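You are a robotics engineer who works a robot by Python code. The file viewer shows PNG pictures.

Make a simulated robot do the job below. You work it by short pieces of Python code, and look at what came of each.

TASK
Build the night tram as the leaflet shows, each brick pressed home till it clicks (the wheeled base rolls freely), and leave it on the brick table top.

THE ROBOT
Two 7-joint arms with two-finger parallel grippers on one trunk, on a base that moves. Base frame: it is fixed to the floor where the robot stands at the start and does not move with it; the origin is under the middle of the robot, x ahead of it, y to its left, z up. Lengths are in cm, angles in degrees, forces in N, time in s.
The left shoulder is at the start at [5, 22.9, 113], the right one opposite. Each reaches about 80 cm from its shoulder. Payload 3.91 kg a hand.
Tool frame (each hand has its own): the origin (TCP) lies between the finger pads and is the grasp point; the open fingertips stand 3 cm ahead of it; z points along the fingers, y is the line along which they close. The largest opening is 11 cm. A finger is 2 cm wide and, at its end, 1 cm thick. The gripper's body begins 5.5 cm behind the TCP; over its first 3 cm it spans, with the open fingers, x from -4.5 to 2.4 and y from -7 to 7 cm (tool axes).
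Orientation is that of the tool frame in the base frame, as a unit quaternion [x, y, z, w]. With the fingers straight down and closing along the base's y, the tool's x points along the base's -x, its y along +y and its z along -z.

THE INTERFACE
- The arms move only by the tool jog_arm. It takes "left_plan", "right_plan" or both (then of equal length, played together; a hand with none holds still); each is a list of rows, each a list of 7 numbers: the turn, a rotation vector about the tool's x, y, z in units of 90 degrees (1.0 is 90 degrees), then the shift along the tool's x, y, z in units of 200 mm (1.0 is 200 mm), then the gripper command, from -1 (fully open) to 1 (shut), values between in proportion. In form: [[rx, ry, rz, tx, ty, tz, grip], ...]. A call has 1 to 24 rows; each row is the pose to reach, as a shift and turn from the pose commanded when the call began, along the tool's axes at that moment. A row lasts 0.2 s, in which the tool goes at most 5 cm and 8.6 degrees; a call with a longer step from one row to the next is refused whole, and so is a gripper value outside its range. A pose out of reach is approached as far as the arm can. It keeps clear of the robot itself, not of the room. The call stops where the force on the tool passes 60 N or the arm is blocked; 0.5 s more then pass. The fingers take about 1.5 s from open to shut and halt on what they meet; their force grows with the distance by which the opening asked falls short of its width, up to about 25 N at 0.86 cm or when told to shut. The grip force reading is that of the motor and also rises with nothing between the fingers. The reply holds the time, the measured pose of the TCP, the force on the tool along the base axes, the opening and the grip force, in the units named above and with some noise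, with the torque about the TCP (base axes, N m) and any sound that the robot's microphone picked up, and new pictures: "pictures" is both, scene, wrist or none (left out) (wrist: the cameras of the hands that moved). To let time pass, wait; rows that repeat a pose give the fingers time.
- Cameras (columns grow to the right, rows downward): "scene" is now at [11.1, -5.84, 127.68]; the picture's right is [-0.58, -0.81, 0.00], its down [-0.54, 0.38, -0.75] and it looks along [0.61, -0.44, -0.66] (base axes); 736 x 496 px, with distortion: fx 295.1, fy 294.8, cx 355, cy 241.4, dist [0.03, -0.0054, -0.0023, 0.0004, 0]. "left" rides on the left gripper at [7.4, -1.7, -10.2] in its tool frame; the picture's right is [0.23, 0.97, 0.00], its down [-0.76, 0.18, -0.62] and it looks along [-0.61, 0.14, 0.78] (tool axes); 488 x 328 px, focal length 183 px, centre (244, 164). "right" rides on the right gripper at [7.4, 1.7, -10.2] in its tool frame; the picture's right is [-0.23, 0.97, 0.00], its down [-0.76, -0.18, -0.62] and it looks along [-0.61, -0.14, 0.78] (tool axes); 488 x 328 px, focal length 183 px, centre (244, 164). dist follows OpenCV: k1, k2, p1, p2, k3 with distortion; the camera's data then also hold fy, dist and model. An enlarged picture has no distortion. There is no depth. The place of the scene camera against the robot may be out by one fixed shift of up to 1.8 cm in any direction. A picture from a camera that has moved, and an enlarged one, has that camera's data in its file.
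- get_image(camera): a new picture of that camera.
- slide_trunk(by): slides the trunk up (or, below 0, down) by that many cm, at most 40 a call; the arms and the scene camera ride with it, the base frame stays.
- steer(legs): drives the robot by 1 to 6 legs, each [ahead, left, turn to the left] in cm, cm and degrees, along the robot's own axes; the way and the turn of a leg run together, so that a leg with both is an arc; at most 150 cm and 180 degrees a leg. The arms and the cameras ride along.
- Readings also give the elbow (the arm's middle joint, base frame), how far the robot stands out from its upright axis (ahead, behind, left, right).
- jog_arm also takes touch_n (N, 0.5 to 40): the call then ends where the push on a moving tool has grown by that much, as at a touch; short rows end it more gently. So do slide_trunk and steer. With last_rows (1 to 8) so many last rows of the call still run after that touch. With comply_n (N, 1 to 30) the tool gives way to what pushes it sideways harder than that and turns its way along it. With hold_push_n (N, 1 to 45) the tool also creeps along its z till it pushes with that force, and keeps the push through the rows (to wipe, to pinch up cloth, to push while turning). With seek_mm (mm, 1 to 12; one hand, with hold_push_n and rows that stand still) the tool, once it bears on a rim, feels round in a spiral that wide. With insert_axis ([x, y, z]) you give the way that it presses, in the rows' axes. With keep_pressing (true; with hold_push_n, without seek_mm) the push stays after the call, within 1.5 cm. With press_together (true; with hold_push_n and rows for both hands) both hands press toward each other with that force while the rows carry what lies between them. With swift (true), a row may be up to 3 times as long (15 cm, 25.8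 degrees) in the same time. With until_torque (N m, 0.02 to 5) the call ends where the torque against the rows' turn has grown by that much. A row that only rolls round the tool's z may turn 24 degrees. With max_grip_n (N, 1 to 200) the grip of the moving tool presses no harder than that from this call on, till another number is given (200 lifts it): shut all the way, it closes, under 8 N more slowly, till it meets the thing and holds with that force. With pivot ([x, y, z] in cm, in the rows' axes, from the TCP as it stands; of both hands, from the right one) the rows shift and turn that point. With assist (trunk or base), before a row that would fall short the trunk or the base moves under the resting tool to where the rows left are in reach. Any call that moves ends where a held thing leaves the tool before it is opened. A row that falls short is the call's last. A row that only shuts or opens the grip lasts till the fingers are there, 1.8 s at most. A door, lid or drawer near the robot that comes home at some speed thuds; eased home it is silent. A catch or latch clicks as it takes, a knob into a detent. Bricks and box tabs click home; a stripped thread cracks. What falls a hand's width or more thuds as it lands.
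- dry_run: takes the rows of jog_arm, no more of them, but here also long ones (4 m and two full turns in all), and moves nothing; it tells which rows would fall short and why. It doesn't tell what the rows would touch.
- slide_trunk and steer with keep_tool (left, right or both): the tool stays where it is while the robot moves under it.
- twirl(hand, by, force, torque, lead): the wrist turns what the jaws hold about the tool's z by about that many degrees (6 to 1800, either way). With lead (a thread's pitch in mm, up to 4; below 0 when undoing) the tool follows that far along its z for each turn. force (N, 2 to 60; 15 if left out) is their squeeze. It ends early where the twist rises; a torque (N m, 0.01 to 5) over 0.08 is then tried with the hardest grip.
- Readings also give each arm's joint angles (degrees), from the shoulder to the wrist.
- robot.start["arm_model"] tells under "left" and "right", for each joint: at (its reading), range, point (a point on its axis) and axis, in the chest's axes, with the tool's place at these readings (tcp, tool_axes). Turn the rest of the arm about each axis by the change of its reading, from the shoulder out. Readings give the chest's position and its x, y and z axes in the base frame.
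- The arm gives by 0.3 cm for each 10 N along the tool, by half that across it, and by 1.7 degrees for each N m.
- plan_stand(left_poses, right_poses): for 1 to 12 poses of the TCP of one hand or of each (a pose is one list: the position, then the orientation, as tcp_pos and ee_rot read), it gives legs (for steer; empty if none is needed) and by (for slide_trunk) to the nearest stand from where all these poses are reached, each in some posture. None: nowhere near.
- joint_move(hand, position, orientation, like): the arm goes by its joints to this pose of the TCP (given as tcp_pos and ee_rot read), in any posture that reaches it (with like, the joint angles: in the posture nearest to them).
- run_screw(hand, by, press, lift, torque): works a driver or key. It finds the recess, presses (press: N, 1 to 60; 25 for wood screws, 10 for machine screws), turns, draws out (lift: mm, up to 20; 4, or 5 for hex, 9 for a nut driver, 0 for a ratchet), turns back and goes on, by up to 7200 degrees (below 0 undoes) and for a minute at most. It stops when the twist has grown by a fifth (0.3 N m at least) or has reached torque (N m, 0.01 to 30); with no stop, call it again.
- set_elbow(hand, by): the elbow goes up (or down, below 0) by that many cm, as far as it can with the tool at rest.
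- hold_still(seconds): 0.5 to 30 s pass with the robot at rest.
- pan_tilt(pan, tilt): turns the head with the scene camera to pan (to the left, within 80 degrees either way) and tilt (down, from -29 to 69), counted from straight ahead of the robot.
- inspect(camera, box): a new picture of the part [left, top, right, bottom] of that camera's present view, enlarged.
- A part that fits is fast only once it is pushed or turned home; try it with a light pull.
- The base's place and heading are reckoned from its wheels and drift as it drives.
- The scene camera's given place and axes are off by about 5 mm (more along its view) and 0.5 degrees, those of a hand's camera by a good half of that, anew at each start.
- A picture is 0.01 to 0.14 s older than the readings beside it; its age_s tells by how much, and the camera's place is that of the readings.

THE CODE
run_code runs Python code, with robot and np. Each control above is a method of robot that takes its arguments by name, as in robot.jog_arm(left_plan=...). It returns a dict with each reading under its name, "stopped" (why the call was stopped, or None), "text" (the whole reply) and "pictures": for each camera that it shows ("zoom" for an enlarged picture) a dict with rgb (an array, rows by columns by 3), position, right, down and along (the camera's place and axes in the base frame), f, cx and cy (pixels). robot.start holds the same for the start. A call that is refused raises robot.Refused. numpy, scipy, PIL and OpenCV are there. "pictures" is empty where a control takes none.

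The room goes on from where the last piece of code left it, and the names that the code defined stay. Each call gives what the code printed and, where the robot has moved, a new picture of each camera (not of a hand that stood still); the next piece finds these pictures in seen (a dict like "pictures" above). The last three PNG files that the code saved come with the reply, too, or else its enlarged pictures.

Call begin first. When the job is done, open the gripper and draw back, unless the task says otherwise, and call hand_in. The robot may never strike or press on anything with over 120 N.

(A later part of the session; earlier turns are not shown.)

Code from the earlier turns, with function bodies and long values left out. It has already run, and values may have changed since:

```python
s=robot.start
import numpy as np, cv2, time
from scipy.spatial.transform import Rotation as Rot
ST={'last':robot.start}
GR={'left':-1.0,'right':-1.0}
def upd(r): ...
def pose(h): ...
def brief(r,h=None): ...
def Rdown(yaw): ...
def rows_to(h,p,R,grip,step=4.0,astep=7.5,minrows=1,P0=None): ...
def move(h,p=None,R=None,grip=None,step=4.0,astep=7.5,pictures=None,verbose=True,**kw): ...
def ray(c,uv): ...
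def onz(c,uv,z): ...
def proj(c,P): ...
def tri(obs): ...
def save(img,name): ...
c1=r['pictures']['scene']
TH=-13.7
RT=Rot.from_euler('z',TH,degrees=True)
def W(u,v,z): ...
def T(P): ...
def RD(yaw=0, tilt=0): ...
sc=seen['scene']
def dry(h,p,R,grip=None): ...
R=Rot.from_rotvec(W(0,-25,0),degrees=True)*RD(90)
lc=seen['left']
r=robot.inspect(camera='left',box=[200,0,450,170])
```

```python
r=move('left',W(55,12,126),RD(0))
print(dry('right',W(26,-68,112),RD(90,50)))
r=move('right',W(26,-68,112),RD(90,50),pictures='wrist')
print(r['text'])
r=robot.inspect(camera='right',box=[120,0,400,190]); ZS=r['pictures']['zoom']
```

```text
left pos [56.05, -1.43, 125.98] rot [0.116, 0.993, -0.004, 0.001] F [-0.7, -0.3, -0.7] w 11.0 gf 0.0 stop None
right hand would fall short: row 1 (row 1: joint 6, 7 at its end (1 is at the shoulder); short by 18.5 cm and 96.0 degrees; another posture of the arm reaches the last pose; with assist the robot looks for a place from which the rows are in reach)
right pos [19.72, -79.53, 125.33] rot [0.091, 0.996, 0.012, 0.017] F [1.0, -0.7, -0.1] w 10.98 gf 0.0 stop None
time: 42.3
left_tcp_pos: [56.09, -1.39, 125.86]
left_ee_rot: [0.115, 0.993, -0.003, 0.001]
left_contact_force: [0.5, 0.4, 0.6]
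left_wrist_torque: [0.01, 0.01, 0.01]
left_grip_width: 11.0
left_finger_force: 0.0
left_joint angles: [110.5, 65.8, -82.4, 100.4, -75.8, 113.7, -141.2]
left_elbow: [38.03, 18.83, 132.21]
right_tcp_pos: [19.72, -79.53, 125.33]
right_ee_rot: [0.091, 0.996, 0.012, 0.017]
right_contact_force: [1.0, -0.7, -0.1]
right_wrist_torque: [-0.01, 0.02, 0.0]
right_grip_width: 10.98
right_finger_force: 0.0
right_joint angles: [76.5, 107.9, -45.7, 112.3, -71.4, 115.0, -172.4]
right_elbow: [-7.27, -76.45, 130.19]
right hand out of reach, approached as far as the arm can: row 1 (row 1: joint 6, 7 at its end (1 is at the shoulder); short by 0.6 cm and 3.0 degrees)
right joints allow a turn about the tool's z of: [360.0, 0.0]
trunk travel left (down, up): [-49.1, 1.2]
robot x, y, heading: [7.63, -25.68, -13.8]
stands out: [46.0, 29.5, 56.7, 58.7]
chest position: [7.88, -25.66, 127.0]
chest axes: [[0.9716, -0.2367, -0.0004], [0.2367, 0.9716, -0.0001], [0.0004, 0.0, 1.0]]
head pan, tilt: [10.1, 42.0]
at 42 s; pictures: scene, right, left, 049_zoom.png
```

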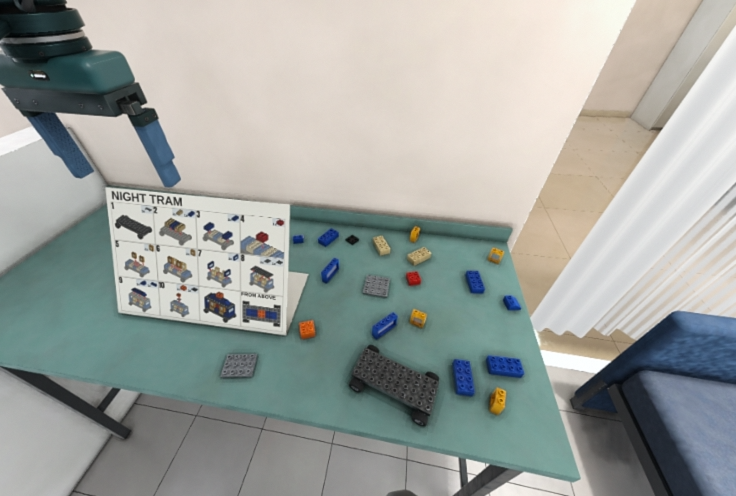

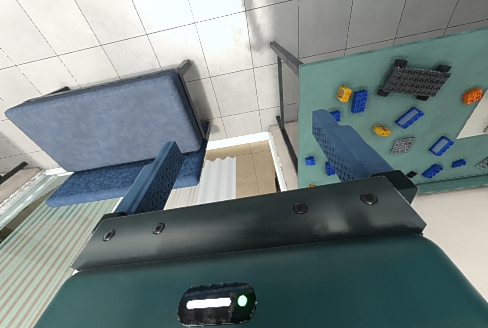

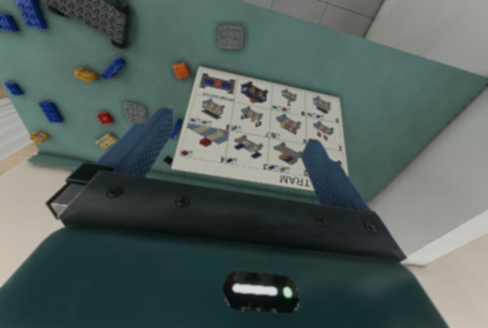

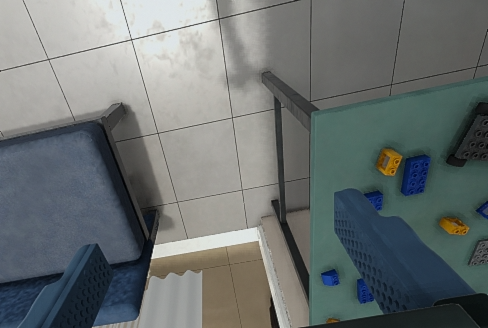

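```python
AM=robot.start['arm_model']
def FKc(h,q):
    m=AM[h]; R=np.eye(3); t=np.zeros(3); pts=[]
    for i in range(7):
        p=np.array(m['point'][i]); a=np.array(m['axis'][i]); a=a/np.linalg.norm(a)
        pts.append(R@p+t)
        Ri=Rot.from_rotvec(a*np.radians(q[i]-m['at'][i])).as_matrix()
        t=t+R@(p-Ri@p); R=R@Ri
    return R@np.array(m['tcp'])+t, R@np.array(m['tool_axes']).T, np.array(pts)
def chest():
    r=ST['last']; return np.array(r['chest position']), np.array(r['chest axes']).T
def FK(h,q,ch=None):
    c,A=ch or chest(); p,R,pts=FKc(h,q); return c+A@p, A@R, c+pts@A.T
for h in ('left','right'):
    p,R,pts=FK(h,ST['last'][h+'_joint angles']); print(p,pose(h)[0],np.degrees((Rot.from_matrix(R).inv()*pose(h)[1]).magnitude()),pts[3],ST['last'][h+'_elbow'])
class Short(Exception): pass
def fl(rows): return [[float(x) for x in q] for q in rows]
def move(h,p=None,R=None,grip=None,step=4.0,astep=7.5,pictures=None,verbose=True,check=True,**kw):
    if grip is None: grip=GR[h]
    if p is None: p=pose(h)[0]
    if R is None: R=pose(h)[1]
    if check:
        t=dry(h,p,R)
        if 'every row is in reach' not in t: raise Short(t)
    GR[h]=grip
    while True:
        rows=rows_to(h,p,R,grip,step,astep)
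        more=len(rows)>24
        a={h+'_plan':fl(rows[:24])}
        if pictures and not more: a['pictures']=pictures
        r=upd(robot.jog_arm(**a,**kw))
        if r['stopped'] or not more: break
    if verbose: tb(r,h)
    return r
def yawof(R):
    y=T(R.apply([0,1,0])); return np.degrees(np.arctan2(-y[0],y[1]))
def tb(r,h):
    R=Rot.from_quat(r[h+'_ee_rot'])
    ex=[l for l in r['text'].split('\n') if not any(l.startswith(k) for k in ('time','left_','right_','trunk travel','robot x','stands out','chest ','head pan','left joints allow','right joints allow'))]
    print(h,'T',T(r[h+'_tcp_pos']),'yaw %.1f'%yawof(R),'z',T(R.apply([0,0,1])),'F',T(r[h+'_contact_force']),'w',r[h+'_grip_width'],'gf',r[h+'_finger_force'],'|',r['stopped'] or '',' '.join(ex))
r=move('right',W(36,-66,118),RD(-90))
r=move('right',W(34,-68,115),RD(-180))
r=move('right',W(32,-68,112),RD(-270))
print(r['right_joint angles'])
for tl in (50,35,25): print(dry('right',W(30,-62,104),RD(90,tl)))
```

```text
[ 56.13  -1.43 125.97] [ 56.09  -1.39 125.86] 0.0852097086377307 [ 37.78  18.89 132.32] [38.03, 18.83, 132.21]
[ 19.81 -79.53 125.43] [ 19.72 -79.53 125.33] 0.09360464341895264 [ -7.17 -76.38 130.27] [-7.27, -76.45, 130.19]
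right T [ 35.98 -65.86 118.12] yaw -90.2 z [ 0. -0. -1.] F [-0.2  -1.28 -0.1 ] w 10.98 gf 0.0 |  
right T [ 34.17 -67.92 115.  ] yaw 179.9 z [-0. -0. -1.] F [-0.15 -0.24  0.4 ] w 10.98 gf 0.0 |  
right T [ 31.94 -67.96 112.07] yaw 90.1 z [-0.    0.01 -1.  ] F [ 1.26 -0.52  0.2 ] w 10.98 gf 0.1 |  
[44.2, 137.0, -59.5, 136.8, -69.7, 64.6, 93.9]
every row is in reach
every row is in reach
every row is in reach
at 51 s; pictures: scene, right
```

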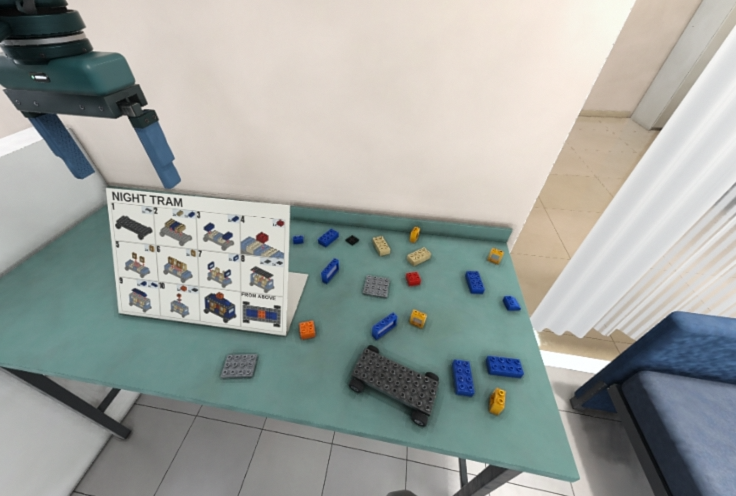

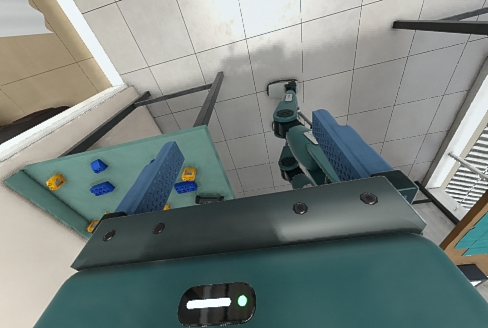

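```python
r=move('right',W(26,-66,100),RD(90,45),pictures='wrist')
r=robot.inspect(camera='right',box=[110,0,400,195]); ZS=r['pictures']['zoom']
def draw(c,polys,name,col=(255,0,0),scale=1,rot=False):
    img=c['rgb'].copy()
    if scale!=1: img=cv2.resize(img,None,fx=scale,fy=scale,interpolation=cv2.INTER_CUBIC)
    for pl in polys:
        uv=(proj(c,pl)+0.5)*scale-0.5
        if len(uv)==1: cv2.circle(img,tuple(np.round(uv[0]*16).astype(int).tolist()),24,col,1,cv2.LINE_AA,4)
        else: cv2.polylines(img,[np.round(uv*16).astype(np.int32)],False,col,1,cv2.LINE_AA,4)
    if rot: img=img[::-1,::-1]
    save(img,name)
cu,cv_,_=T(chest()[0]); print(cu,cv_)
polys=[[W(cu+d,cv_,z) for z in (0,130)] for d in (0,10,20,30)]+[[W(cu+d,cv_,z) for d in (0,30)] for z in (40,60,80,100)]
draw(ZS,polys,'a.png',scale=2,rot=True)
```

```text
right T [ 25.79 -66.31 100.1 ] yaw 90.2 z [-0.    0.71 -0.71] F [ 0.73 -0.03 -1.  ] w 10.98 gf 0.1 |  
13.706779732200658 -22.99802577120335
at 53 s; pictures: scene, right, a.png
```

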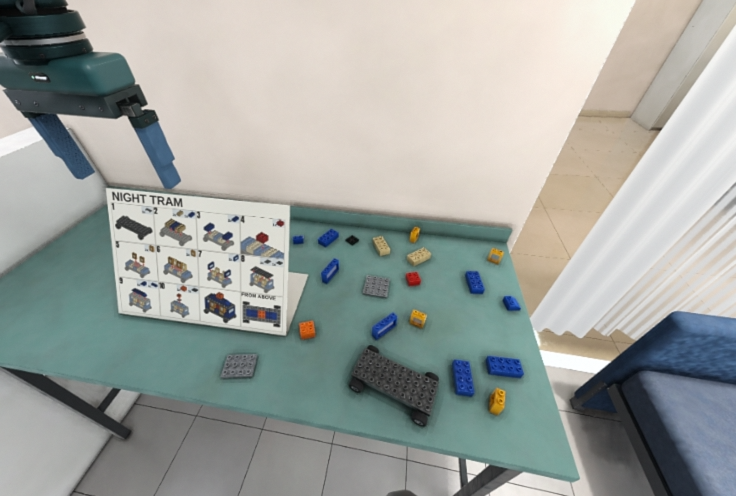

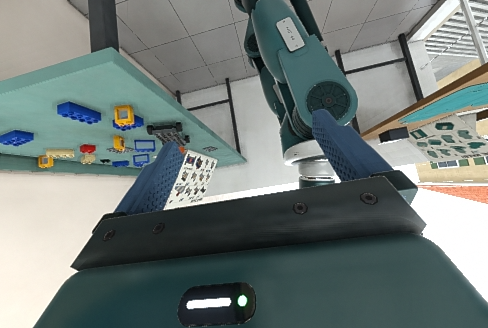

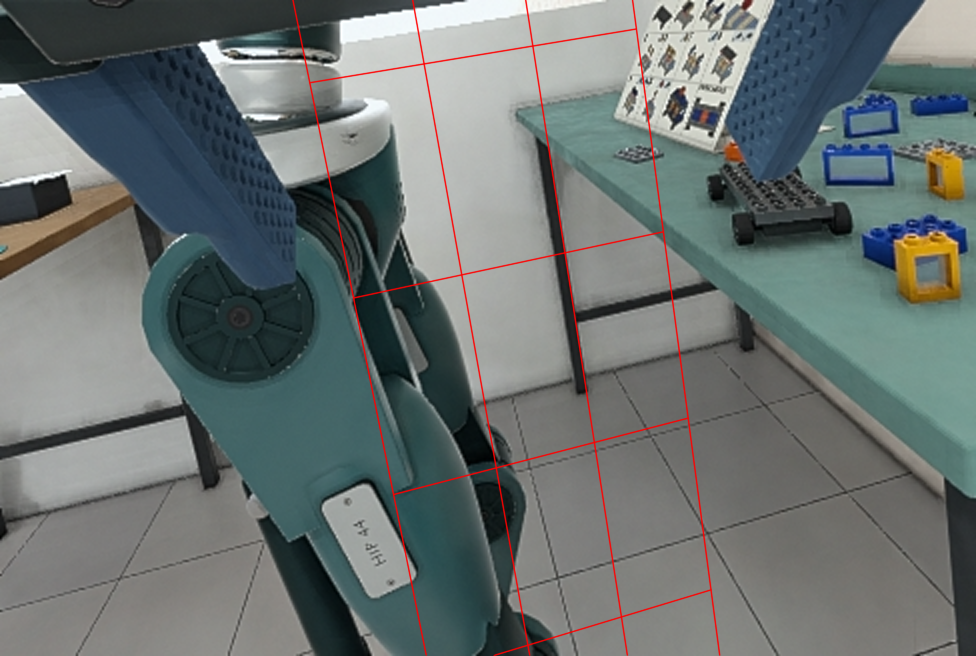

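```python
r=move('right',W(32,-68,112),RD(-270))
r=move('right',W(42,-55,118),RD(-180))
r=move('right',W(44,-45,118),RD(-105))
r=move('left',W(36,16,120),RD(60))
r=upd(robot.slide_trunk(by=-11))
r=upd(robot.steer(legs=[[0,14,0],[13,0,0]]))
print(r['text']); print(T(chest()[0]))
r=upd(robot.pan_tilt(pan=-20,tilt=48))
```

```text
right T [ 32.41 -67.9  111.6 ] yaw 90.1 z [-0. -0. -1.] F [ 0.17 -0.27 -0.1 ] w 10.98 gf 0.1 |  
right T [ 41.67 -54.99 118.15] yaw -180.0 z [ 0.  0. -1.] F [ 0.44  0.31 -0.2 ] w 10.98 gf 0.2 |  
right T [ 44.07 -44.94 117.92] yaw -105.0 z [-0. -0. -1.] F [ 0.63 -0.05 -1.3 ] w 10.98 gf 0.0 |  
left T [ 36.2   15.86 120.05] yaw 60.6 z [ 0.  0. -1.] F [-0.73  0.03  0.6 ] w 11.0 gf 0.1 |  
time: 66.9
left_tcp_pos: [55.08, 17.21, 109.06]
left_ee_rot: [-0.398, 0.918, 0.0, 0.001]
left_contact_force: [-0.2, 0.0, -0.1]
left_wrist_torque: [0.04, -0.01, 0.0]
left_grip_width: 11.0
left_finger_force: 0.1
left_joint angles: [110.2, 103.6, -77.6, 136.1, -69.0, 115.1, -82.9]
left_elbow: [36.46, 36.88, 114.67]
right_tcp_pos: [48.61, -43.78, 106.99]
right_ee_rot: [0.86, 0.51, -0.003, 0.001]
right_contact_force: [-0.2, -0.7, 0.3]
right_wrist_torque: [-0.01, 0.02, -0.02]
right_grip_width: 10.98
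right_finger_force: 0.0
right_joint angles: [-25.9, 127.4, 41.5, 134.4, -59.1, 74.2, -13.4]
right_elbow: [27.72, -64.36, 133.21]
trunk travel left (down, up): [-38.1, 12.2]
robot x, y, heading: [24.41, -15.37, -13.4]
stands out: [37.5, 29.5, 59.8, 53.7]
chest position: [24.22, -15.26, 116.01]
chest axes: [[0.9723, -0.2339, -0.0004], [0.2339, 0.9723, 0.0], [0.0004, -0.0001, 1.0]]
head pan, tilt: [10.1, 42.0]
[ 27.15  -9.09 116.01]
at 68 s; pictures: scene, right, left
```

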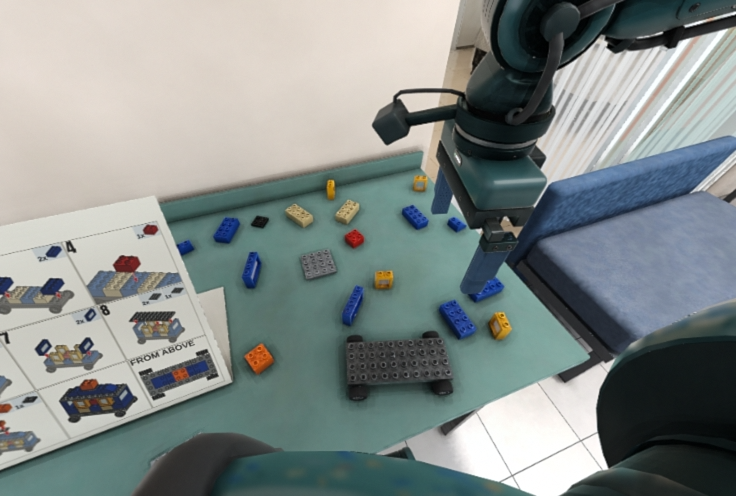

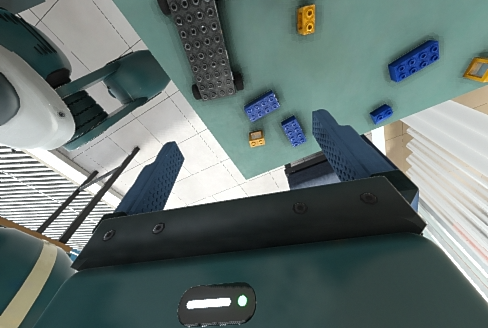

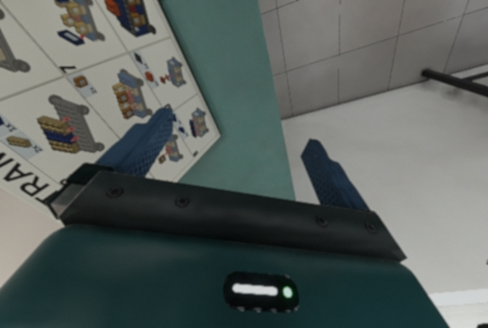

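```python
def snap(h='right'):
    r=robot.get_image(camera=h); return r['pictures'][h]
def zoom(h,pts,c=None,pad=6,maxz=6.0):
    c=c or snap(h)
    H,Wd=c['rgb'].shape[:2]
    uv=proj(c,pts); lo=uv.min(0)-pad; hi=uv.max(0)+pad
    w=max(hi[0]-lo[0],(hi[1]-lo[1])*Wd/H,Wd/maxz); w=min(w,Wd); hh=w*H/Wd
    m=(lo+hi)/2; x0=np.clip(m[0]-w/2,0,Wd-w); y0=np.clip(m[1]-hh/2,0,H-hh)
    r=robot.inspect(camera=h,box=[int(x0),int(y0),int(min(Wd,x0+w+1)),int(min(H,y0+hh+1))])
    return r['pictures']['zoom']
def boxpts(cT,yaw,sx,sy,z0,z1):
    Rz=Rot.from_euler('z',yaw,degrees=True)
    return np.array([W(*(np.array([cT[0],cT[1],z])+Rz.apply([a*sx/2,b*sy/2,0]))) for a in(-1,1) for b in(-1,1) for z in (z0,z1)])
sc=seen['scene']
for uv in [(347,341),(444,337),(452,373),(346,379)]: print(T(onz(sc,uv,82.3)))
cal=[]
r=move('right',W(54,-27,91),RD(-105),pictures='wrist')
c=r['pictures']['right']; 
z=zoom('right',boxpts((54,-25.5),-15,7,17,81,83),c); cal.append((z,c,r))
print(r['right_joint angles'])
```

```text
[ 58.37 -17.86  82.3 ]
[ 53.61 -33.26  82.3 ]
[ 48.22 -31.37  82.3 ]
[ 52.82 -15.83  82.3 ]
right T [ 53.94 -27.    91.22] yaw -105.1 z [-0.  0. -1.] F [0.92 0.43 0.2 ] w 10.98 gf 0.0 |  
[-54.8, 141.8, 36.2, 142.9, -96.0, 50.8, 18.9]
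at 70 s; pictures: scene, right, 079_zoom.png
```

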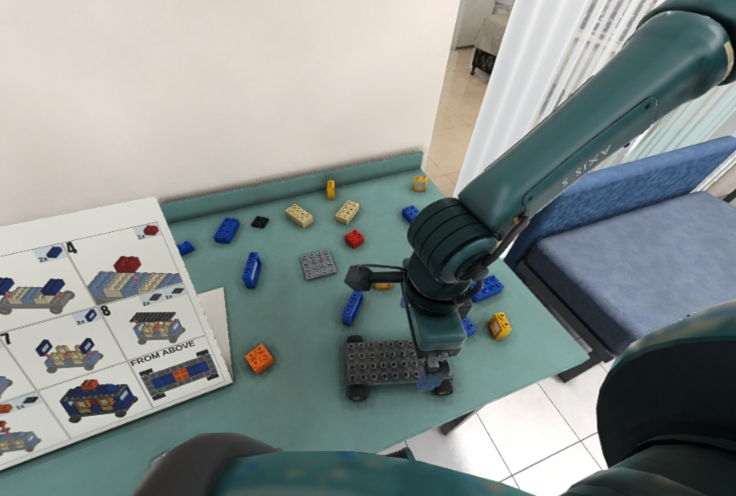

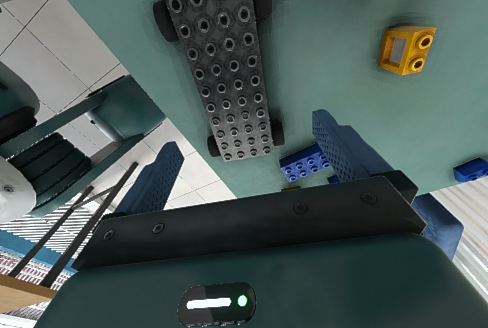

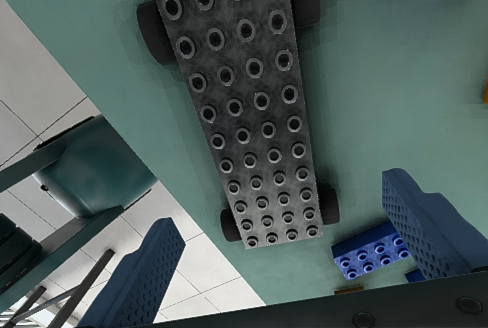

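```python
r=move('right',W(58,-34,96),RD(-105))
r=upd(robot.slide_trunk(by=8,keep_tool='right')); tb(r,'right'); print(r['right_joint angles'],T(r['right_elbow']))
r=upd(robot.set_elbow(hand='right',by=-12)); tb(r,'right'); print(r['right_joint angles'],T(r['right_elbow']))
```

```text
right T [ 57.95 -34.05  95.76] yaw -105.0 z [-0.    0.01 -1.  ] F [0.17 0.56 0.3 ] w 10.98 gf 0.0 |  
right T [ 57.95 -34.02  95.73] yaw -105.1 z [-0.  0. -1.] F [ 0.45 -1.02 -0.1 ] w 10.98 gf 0.2 |  
[-54.7, 128.8, 25.8, 134.0, -98.4, 50.2, -1.3] [ 49.72 -55.76 134.46]
right T [ 57.95 -34.04  95.77] yaw -105.1 z [-0.  0. -1.] F [ 0.17  0.14 -0.4 ] w 10.98 gf 0.0 |  right hand out of reach, approached as far as the arm can: row 1
[-66.0, 119.1, 40.6, 134.0, -101.5, 62.0, -3.8] [ 47.49 -58.46 129.31]
at 74 s; pictures: scene, right, left
```

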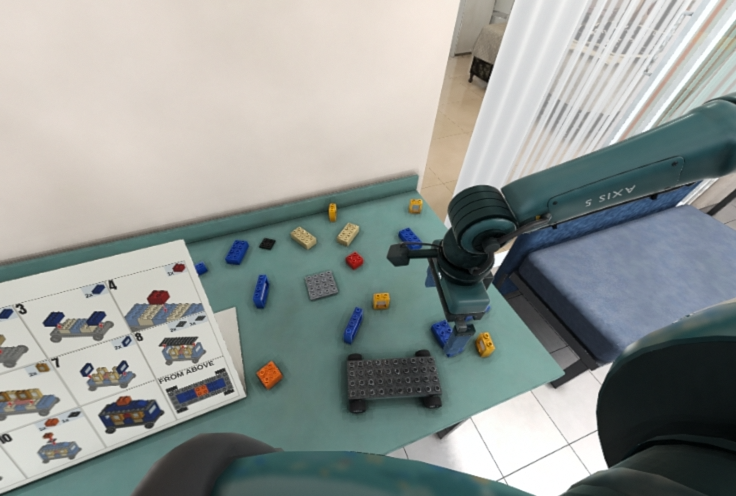

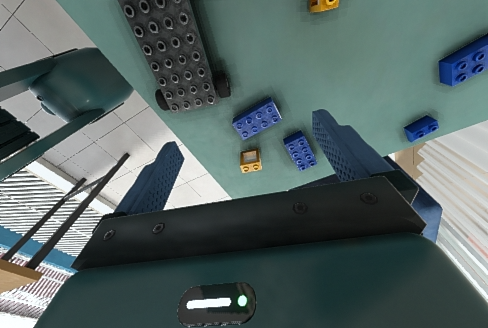

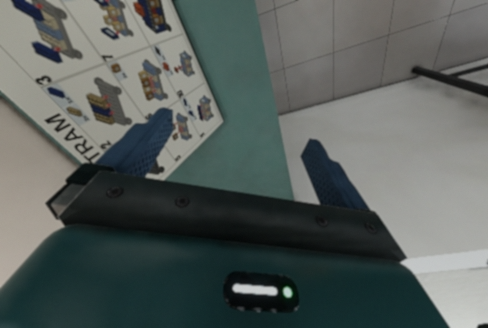

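```python
from scipy.optimize import least_squares
def IK(h,p,R,q0,ch=None,wreg=0.002,qpref=None,elbow=None):
    rg=np.array(AM[h]['range']); qpref=np.array(q0 if qpref is None else qpref,float)
    def f(q):
        pp,RR,pts=FK(h,q,ch)
        e=[pp-p, 20*(Rot.from_matrix(RR)*R.inv()).as_rotvec(), wreg*(q-qpref)]
        if elbow is not None: e.append([0.02*(pts[3][2]-elbow)])
        return np.concatenate(e)
    s=least_squares(f,np.clip(q0,rg[:,0]+1,rg[:,1]-1),bounds=(rg[:,0],rg[:,1]))
    return s.x, float(np.linalg.norm(s.fun[:6]))
qn=[90,50,-70,110,-70,100,-30]
for P in [(58,-34,112),(54,-25,90),(54,-25,85),(70,-25,84),(85,-25,84)]:
    q,e=IK('right',W(*P),RD(-105),qn); print(P,q,round(e,2),T(FK('right',q)[2][3]))
```

```text
(58, -34, 112) [ 88.8   69.4  -72.27 135.62 -78.27 101.84  -7.46] 0.0 [ 45.   -60.31 124.44]
(54, -25, 90) [  56.61   50.55  -91.41  134.25 -124.26   85.7    10.47] 0.0 [ 50.   -54.61 112.36]
(54, -25, 85) [  50.8    48.97  -93.83  127.77 -131.29   80.63    8.41] 0.0 [ 49.14 -54.02 110.18]
(70, -25, 84) [  62.2    37.93  -91.86   95.9  -114.49   74.    -13.  ] 0.0 [ 54.96 -49.41 112.06]
(85, -25, 84) [ 69.21  16.97 -92.43  48.51 -99.75  70.59 -41.19] 0.0 [ 60.48 -39.05 113.29]
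at 74 s; pictures: none, as the robot has not moved
```

```python
r=move('right',W(60,-42,116),RD(-105))
q,e=IK('right',W(60,-42,116),RD(-105),qn); print(q,e)
try:
    r=upd(robot.joint_move(hand='right',position=[float(x) for x in W(60,-42,116)],orientation=[float(x) for x in RD(-105).as_quat()],like=[float(x) for x in q]))
    tb(r,'right'); print(r['right_joint angles'],T(r['right_elbow']))
except robot.Refused as ex: print(ex)
```

```text
right T [ 59.91 -42.1  116.19] yaw -105.0 z [ 0. -0. -1.] F [ 0.95  0.33 -0.3 ] w 10.98 gf 0.2 |  
[ 92.08  78.86 -68.41 125.01 -75.57 108.92 -26.18] 0.00038989661628810766
right T [ 60.01 -42.02 115.97] yaw -105.3 z [-0.  0. -1.] F [ 0.78  0.19 -0.4 ] w 10.98 gf 0.0 |  
[80.2, 78.5, -57.5, 125.9, -77.6, 109.5, -25.6] [ 40.11 -62.43 124.76]
at 80 s; pictures: scene, right
```

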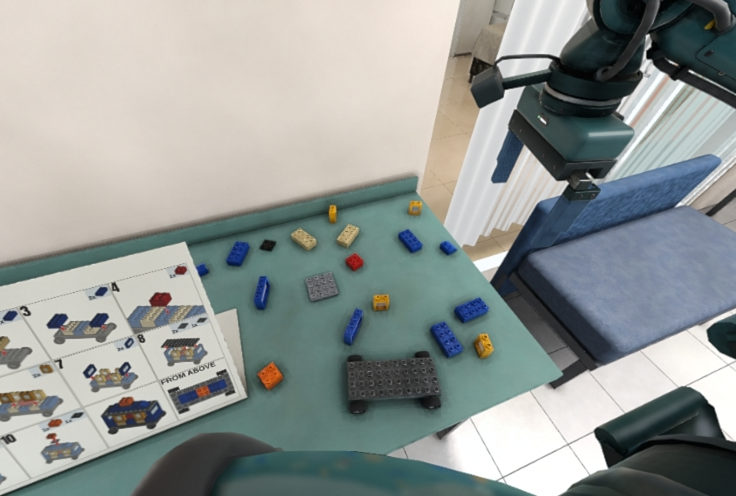

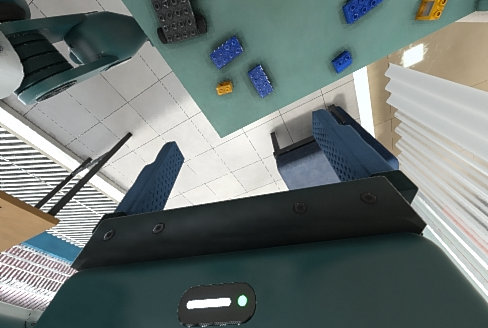

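```python
cal=[]
TB=(53.3,-24.6)
def calview(u,v,zz,yaw,tilt=0):
    try: r=move('right',W(u,v,zz),RD(yaw,tilt))
    except Short as e: print('short',u,v,zz,yaw,e); return
    r=upd(robot.hold_still(seconds=0.5))
    c=snap('right')
    z=zoom('right',boxpts(TB,-17,6.4,16,82,83),c,pad=4); cal.append((z,c,r))
    print('   ',r['right_joint angles'])
calview(54,-22,95,-105)
for i in range(4):
    c=snap('right'); print(c['position'],np.round(c['along'],4).tolist(),np.round(c['right'],4).tolist())
calview(55,-20,90,-105)
calview(57,-25,93,-60)
calview(57,-25,92,-20)
calview(56,-25,93,-105)
calview(53,-24,93,-150)
calview(51,-24,91,-195)
calview(52,-26,94,-240)
calview(53,-28,92,-280)
def montage(imgs,name,cols=3):
    h,w=imgs[0].shape[:2]; rows=(len(imgs)+cols-1)//cols
    M=np.zeros((rows*h,cols*w,3),np.uint8)
    for i,im in enumerate(imgs):
        im=im[:h,:w]; M[(i//cols)*h:(i//cols)*h+im.shape[0],(i%cols)*w:(i%cols)*w+im.shape[1]]=im
    save(M,name)
montage([x[0]['rgb'] for x in cal],'a.png')
```

```text
right T [ 53.82 -21.86  94.93] yaw -104.9 z [-0. -0. -1.] F [-0.34  0.54  0.1 ] w 10.98 gf 0.1 |  
    [56.6, 43.6, -83.9, 136.5, -119.1, 95.2, 15.2]
[ 52.   -28.29 105.16] [-0.4128, -0.4674, -0.7816] [0.7478, -0.6639, 0.002]
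[ 52.   -28.29 105.16] [-0.4128, -0.4674, -0.7816] [0.7478, -0.6639, 0.002]
[ 52.   -28.29 105.16] [-0.4128, -0.4674, -0.7816] [0.7478, -0.6639, 0.002]
[ 52.   -28.29 105.16] [-0.4128, -0.4674, -0.7816] [0.7478, -0.6639, 0.002]
right T [ 55.21 -20.16  90.23] yaw -104.7 z [-0. -0. -1.] F [ 0.22  0.36 -0.1 ] w 10.98 gf 0.0 |  
    [53.0, 39.3, -87.5, 127.8, -125.5, 90.8, 12.6]
right T [ 56.86 -25.11  92.89] yaw -60.0 z [ 0. -0. -1.] F [ 0.56 -0.17 -0.2 ] w 10.98 gf 0.1 |  
    [62.2, 50.0, -90.5, 131.3, -118.0, 85.7, -37.0]
right T [ 57.15 -25.06  91.94] yaw -19.9 z [ 0. -0. -1.] F [ 0.41 -0.    0.5 ] w 10.98 gf 0.1 |  
    [66.6, 49.5, -96.8, 130.0, -117.9, 81.5, -76.2]
right T [ 55.97 -24.95  93.01] yaw -105.1 z [-0.01  0.   -1.  ] F [-0.05 -1.04  0.1 ] w 10.98 gf 0.0 |  
    [56.8, 49.9, -85.4, 132.6, -119.5, 89.0, 7.2]
right T [ 52.96 -24.05  92.95] yaw -150.1 z [ 0.  0. -1.] F [ 0.22 -0.05  0.4 ] w 10.98 gf 0.1 |  
    [48.2, 48.6, -80.1, 137.6, -124.5, 94.4, 55.3]
right T [ 50.93 -23.95  90.99] yaw 164.7 z [ 0.01 -0.   -1.  ] F [-0.51  0.39  0.2 ] w 10.98 gf 0.1 |  
    [38.6, 47.5, -76.8, 138.9, -132.3, 97.3, 99.8]
right T [ 52.19 -26.    94.07] yaw 119.8 z [-0.  0. -1.] F [ 0.09 -0.39  0.5 ] w 10.98 gf 0.2 |  
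    [34.6, 50.6, -64.4, 141.2, -126.5, 101.6, 138.9]
right T [ 52.69 -27.91  91.96] yaw 79.7 z [-0.01 -0.   -1.  ] F [-0.31  0.85 -0.2 ] w 10.98 gf 0.0 |  
    [25.3, 52.7, -56.8, 138.4, -130.0, 99.7, 171.2]
at 100 s; pictures: scene, right, a.png
```

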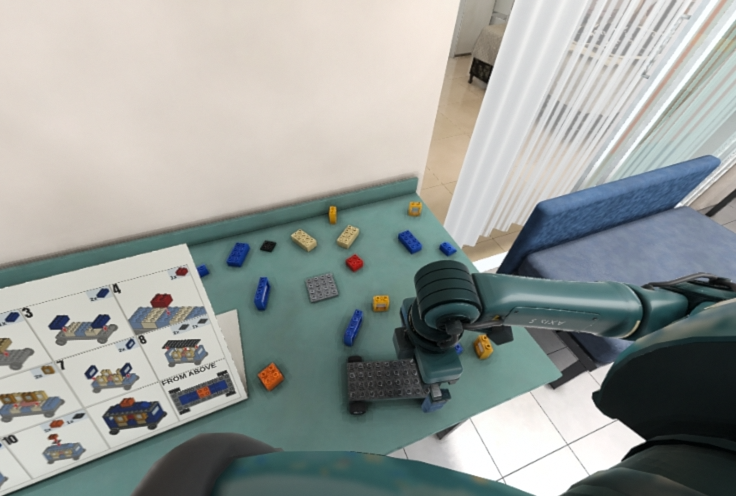

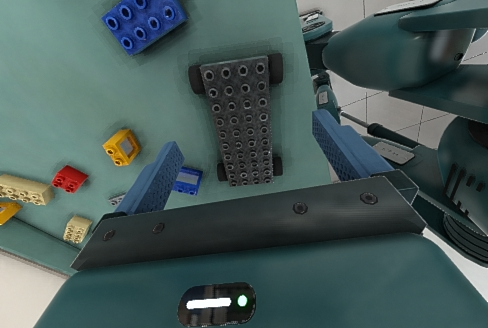

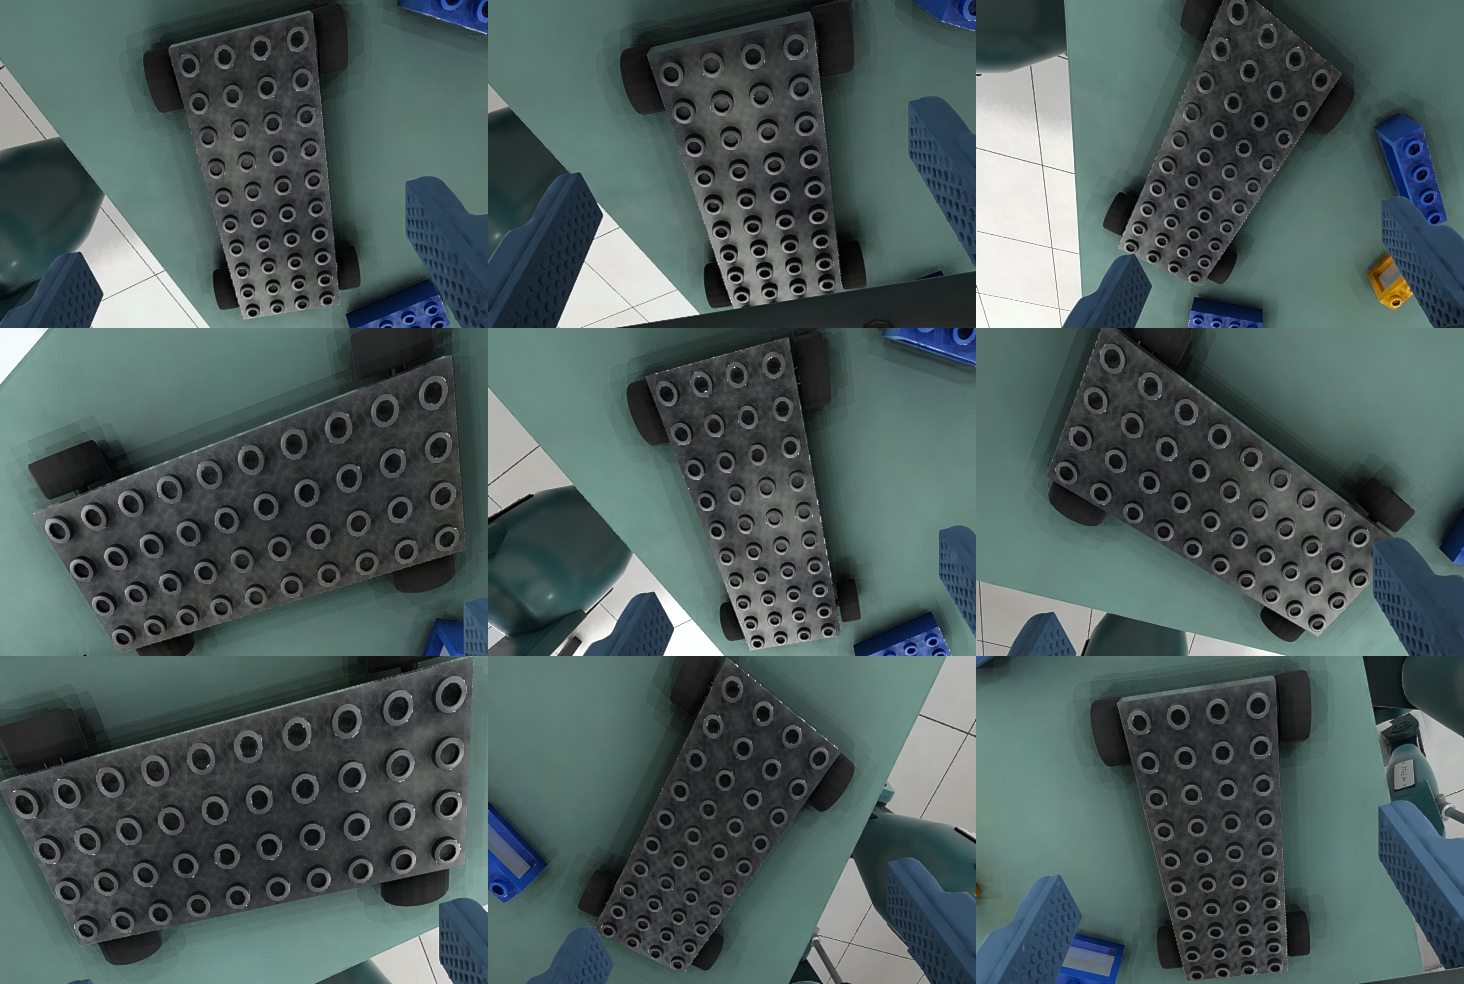

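```python
from scipy import ndimage as ndi
def rectify(c,cT,yaw,z,sx,sy,res=0.02):
    # image of the plane z around cT (table frame); columns along local x, rows along local y
    xs=np.arange(-sx/2,sx/2+1e-6,res); ys=np.arange(-sy/2,sy/2+1e-6,res)
    X,Y=np.meshgrid(xs,ys); ca,sa=np.cos(np.radians(yaw)),np.sin(np.radians(yaw))
    P=RT.apply(np.stack([cT[0]+ca*X.ravel()-sa*Y.ravel(),cT[1]+sa*X.ravel()+ca*Y.ravel(),np.full(X.size,z)],1))
    uv=proj(c,P).astype(np.float32)
    img=cv2.remap(c['rgb'],uv[:,0].reshape(X.shape),uv[:,1].reshape(X.shape),cv2.INTER_CUBIC,borderMode=cv2.BORDER_CONSTANT)
    return img,xs,ys
ims=[rectify(x[0],TB,-17+90,82.7,19,9,res=0.04)[0] for x in cal]
montage(ims,'a.png')
```

```text
at 100 s; pictures: a.png
```

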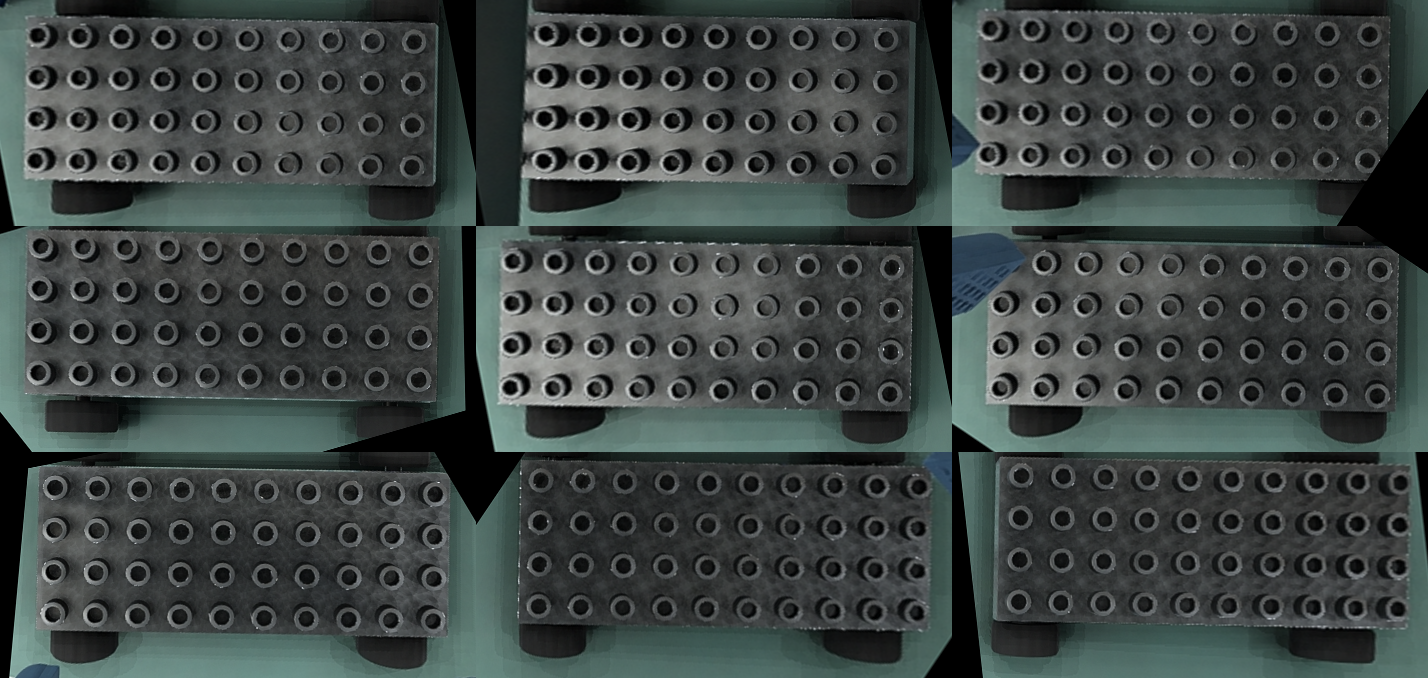

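```python
def ringscore(img,res,ri=0.30,ro=0.475,chan=None):
    g=img.astype(np.float32).max(2) if chan is None else chan
    g=np.log(g+15)
    s=0.035/res
    gx=ndi.gaussian_filter(g,s,order=(0,1)); gy=ndi.gaussian_filter(g,s,order=(1,0))
    mag=np.hypot(gx,gy); k=1/(mag+np.percentile(mag,75)+1e-6); gx*=k; gy*=k
    n=int(ro/res)+4; Y,X=np.mgrid[-n:n+1,-n:n+1]*res; r=np.hypot(X,Y)+1e-9
    w=np.exp(-((r-ri)/0.03)**2)/ri-np.exp(-((r-ro)/0.03)**2)/ro
    w/=np.abs(w).sum()
    return cv2.filter2D(gx,-1,(w*X/r).astype(np.float32))+cv2.filter2D(gy,-1,(w*Y/r).astype(np.float32))
def peak(S,i,j,rad):
    i0,i1,j0,j1=max(1,i-rad),min(S.shape[0]-1,i+rad+1),max(1,j-rad),min(S.shape[1]-1,j+rad+1)
    sub=S[i0:i1,j0:j1]; a,b=np.unravel_index(np.argmax(sub),sub.shape); a+=i0;b+=j0
    dy=0.5*(S[a-1,b]-S[a+1,b])/(S[a-1,b]-2*S[a,b]+S[a+1,b]-1e-12); dx=0.5*(S[a,b-1]-S[a,b+1])/(S[a,b-1]-2*S[a,b]+S[a,b+1]-1e-12)
    return a+np.clip(dy,-1,1),b+np.clip(dx,-1,1),S[a,b]
def grid(nx,ny,p=1.6): return np.array([[(i-(nx-1)/2)*p,(j-(ny-1)/2)*p] for i in range(nx) for j in range(ny)])
def loc2W(cT,yaw,z,xy):
    xy=np.atleast_2d(xy); ca,sa=np.cos(np.radians(yaw)),np.sin(np.radians(yaw))
    zz=z+(xy[:,2] if xy.shape[1]>2 else 0*xy[:,0])
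    return RT.apply(np.stack([cT[0]+ca*xy[:,0]-sa*xy[:,1],cT[1]+sa*xy[:,0]+ca*xy[:,1],zz],1))
def detect(c,cT,yaw,z,G,rad=0.6,res=0.02,thr=0.2):
    sx=2*np.abs(G[:,0]).max()+3.5; sy=2*np.abs(G[:,1]).max()+3.5
    img,xs,ys=rectify(c,cT,yaw,z,sx,sy,res); S=ringscore(img,res); out=[]
    for k,g in enumerate(G):
        a,b,s=peak(S,int(round((g[1]-ys[0])/res)),int(round((g[0]-xs[0])/res)),int(rad/res))
        if s>thr:
            uv=proj(c,loc2W(cT,yaw,z,[xs[0]+b*res,ys[0]+a*res]))[0]
            if 4<uv[0]<c['rgb'].shape[1]-4 and 4<uv[1]<c['rgb'].shape[0]-4: out.append((k,uv,s))
    return out
def corr(c,x):
    A=np.array([c['right'],c['down'],c['along']]).T
    A=Rot.from_matrix(A).as_matrix()
    A2=A@Rot.from_rotvec(x[3:6],degrees=True).as_matrix()
    d=dict(c); d['position']=np.array(c['position'])+A@x[:3]; d['right'],d['down'],d['along']=A2.T
    return d
G40=grid(10,4)
xc=np.zeros(6); bp=np.array([53.2,-24.8,83.3,74.0,1.6])
for it in range(3):
    obs=[detect(corr(x[0],xc),bp[:2],bp[3],bp[2],G40*bp[4]/1.6,rad=0.7 if it==0 else 0.3) for x in cal]
    def f(x,full=False):
        e=[]
        for (z,_,_),ob in zip(cal,obs):
            cc=corr(z,x[:6]); P=loc2W(x[6:8],x[9],x[8],G40[[o[0] for o in ob]]*x[10]/1.6)
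            Q=np.array([onz(cc,o[1],x[8]) for o in ob]); e.append(RT.inv().apply(Q-P)[:,:2])
        return e if full else np.concatenate(e).ravel()
    s=least_squares(f,np.r_[xc,bp],loss='soft_l1',f_scale=0.05); xc=s.x[:6]; bp=s.x[6:]
    print([len(o) for o in obs],np.round(s.x,3).tolist(),np.sqrt(np.mean(f(s.x)**2)))
for e in f(s.x,True): print(np.round(np.median(e,0),3).tolist(),np.round(e.std(0),3).tolist())
```

```text
[40, 36, 38, 32, 40, 39, 40, 37, 32] [0.623, 15.262, -16.89, 2.661, -4.494, 5.061, 53.505, -24.475, 107.007, 67.811, 1.505] 0.2939877793584755
[38, 16, 33, 4, 40, 39, 40, 10, 30] [0.282, 17.312, -19.921, 2.214, -3.931, 6.131, 53.637, -24.463, 110.485, 66.977, 1.53] 0.19994246876382157
Traceback (most recent call last):
  File "code27", line 47, in <module>
    s=least_squares(f,np.r_[xc,bp],loss='soft_l1',f_scale=0.05); xc=s.x[:6]; bp=s.x[6:]
  File "code27", line 45, in f
    Q=np.array([onz(cc,o[1],x[8]) for o in ob]); e.append(RT.inv().apply(Q-P)[:,:2])
                                                                         ~^~
ValueError: operands could not be broadcast together with shapes (0,) (0,3)
at 100 s; pictures: none, as the robot has not moved
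```

```python
calview(56,-22,94,-195,0)
calview(56,-25,93,-105,0)
for (P,yaw,ax,ang) in [((55,-21,93),-105,'y',22),((55,-28,93),-105,'y',-18),((52,-24,93),-105,'x',20),((58,-24,93),-105,'x',-18)]:
    R=RD(yaw)*Rot.from_euler(ax,ang,degrees=True)
    try: r=move('right',W(*P),R)
    except Short as e: print(e); continue
    r=upd(robot.hold_still(seconds=0.5)); c=snap('right')
    cal.append((zoom('right',boxpts(TB,-17,6.4,16,82,83),c,pad=4),c,r))
r=move('right',W(58,-26,96),RD(-105))
ims=[rectify(x[0],TB,74,83.4,19,9,res=0.04)[0] for x in cal]
montage(ims,'a.png')
```

```text
right T [ 56.19 -21.98  94.12] yaw 165.3 z [ 0. -0. -1.] F [ 0.24 -0.15  0.2 ] w 10.98 gf 0.1 |  
    [45.7, 41.3, -71.5, 131.6, -123.0, 101.3, 96.4]
right T [ 55.95 -25.09  92.89] yaw -105.1 z [-0.  0. -1.] F [-0.07  1.12  0.  ] w 10.98 gf 0.1 |  
    [56.1, 50.4, -84.3, 132.9, -119.7, 89.2, 7.0]
right T [ 55.07 -20.94  92.96] yaw -105.0 z [ 0.1   0.36 -0.93] F [-0.79  1.14  1.1 ] w 10.98 gf 0.0 |  
right T [ 54.85 -28.11  92.82] yaw -105.0 z [-0.08 -0.3  -0.95] F [-0.19  0.36  0.2 ] w 10.98 gf 0.1 |  
right T [ 52.22 -23.82  93.37] yaw -104.7 z [-0.33  0.09 -0.94] F [-0.02  0.1   0.8 ] w 10.98 gf 0.0 |  
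right T [ 57.98 -24.22  92.93] yaw -104.8 z [ 0.29 -0.08 -0.95] F [-0.89  0.71 -0.3 ] w 10.98 gf 0.1 |  
right T [ 58.02 -25.96  95.95] yaw -105.0 z [ 0.01  0.   -1.  ] F [-1.07 -0.26  0.2 ] w 10.98 gf 0.1 |
at 115 s; pictures: scene, right, a.png
```

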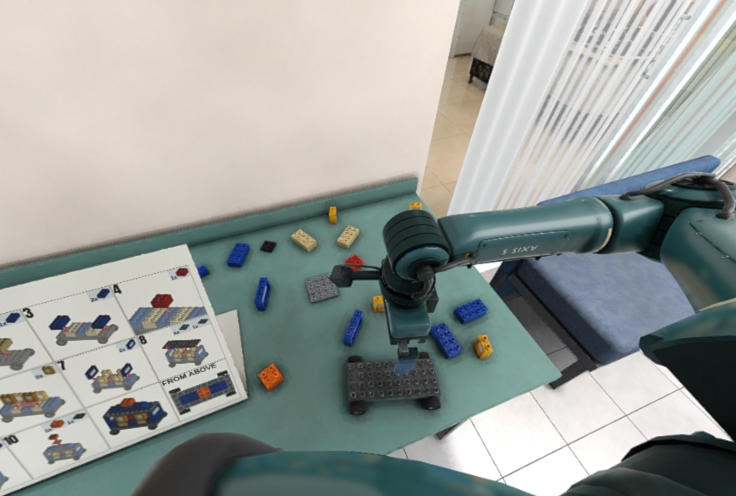

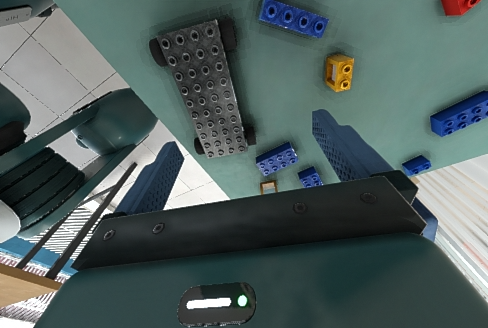

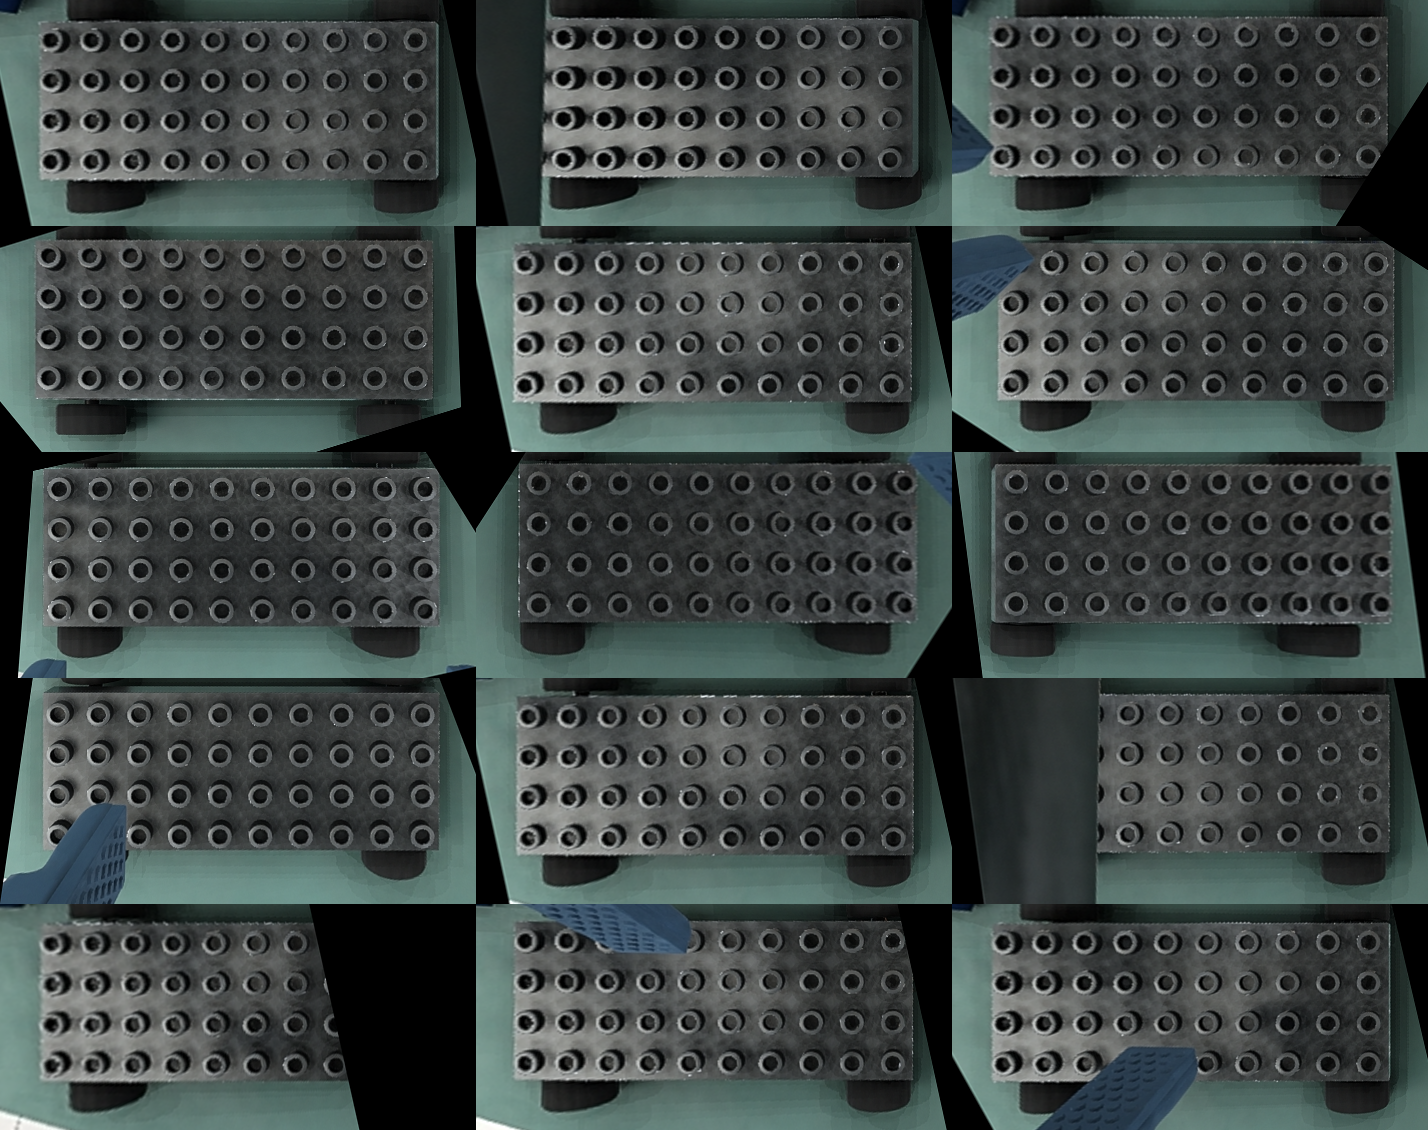

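```python
xc=np.zeros(6); bp=np.array([53.3,-24.65,83.45,74.1,1.6])
for it in range(3):
    obs=[detect(corr(x[0],xc),bp[:2],bp[3],bp[2],G40*bp[4]/1.6,rad=0.5 if it==0 else 0.25,thr=0.25) for x in cal]
    def f(x,full=False):
        e=[]
        for (z,_,_),ob in zip(cal,obs):
            cc=corr(z,x[:6]); P=loc2W(x[6:8],x[9],x[8],G40[[o[0] for o in ob]]*x[10]/1.6)
            uv=np.array([o[1] for o in ob]); d=np.linalg.norm(P-cc['position'],axis=1)
            if full: e.append(RT.inv().apply(np.array([onz(cc,o[1],x[8]) for o in ob])-P)[:,:2])
            else: e.append((proj(cc,P)-uv)/cc['f']*16)
        return e if full else np.r_[np.concatenate(e).ravel(),x[:3]*0.05,x[3:6]*0.05]
    s=least_squares(f,np.r_[xc,bp],loss='soft_l1',f_scale=0.04); xc=s.x[:6]; bp=s.x[6:]
    print([len(o) for o in obs],np.round(s.x,3).tolist(),np.sqrt(np.mean(f(s.x)**2)))
for e in f(s.x,True): print(np.round(np.median(e,0),3).tolist(),np.round(e.std(0),3).tolist())
```

```text
Traceback (most recent call last):
  File "code29", line 13, in <module>
    s=least_squares(f,np.r_[xc,bp],loss='soft_l1',f_scale=0.04); xc=s.x[:6]; bp=s.x[6:]
  File "code29", line 11, in f
    else: e.append((proj(cc,P)-uv)/cc['f']*16)
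                    ~~~~~~~~~~^~~
ValueError: operands could not be broadcast together with shapes (0,2) (0,)
at 115 s; pictures: none, as the robot has not moved
```

```python
print([len(o) for o in obs])
ims=[]
for k in (0,3,6,8):
    img,xs,ys=rectify(cal[k][0],bp[:2],bp[3],bp[2],18,8,0.025); S=ringscore(img,0.025); print(S.max(),S.min())
    ims+= [img,np.repeat(np.clip(128+S*300,0,255)[...,None],3,2).astype(np.uint8)]
montage(ims,'a.png',2)
```

```text
[40, 28, 0, 0, 31, 30, 22, 1, 0, 11, 40, 4, 29, 24, 38]
0.7665062 -0.5671265
0.7692288 -0.52218086
0.77268314 -0.50202787
0.7357148 -0.4325947
at 115 s; pictures: a.png
```

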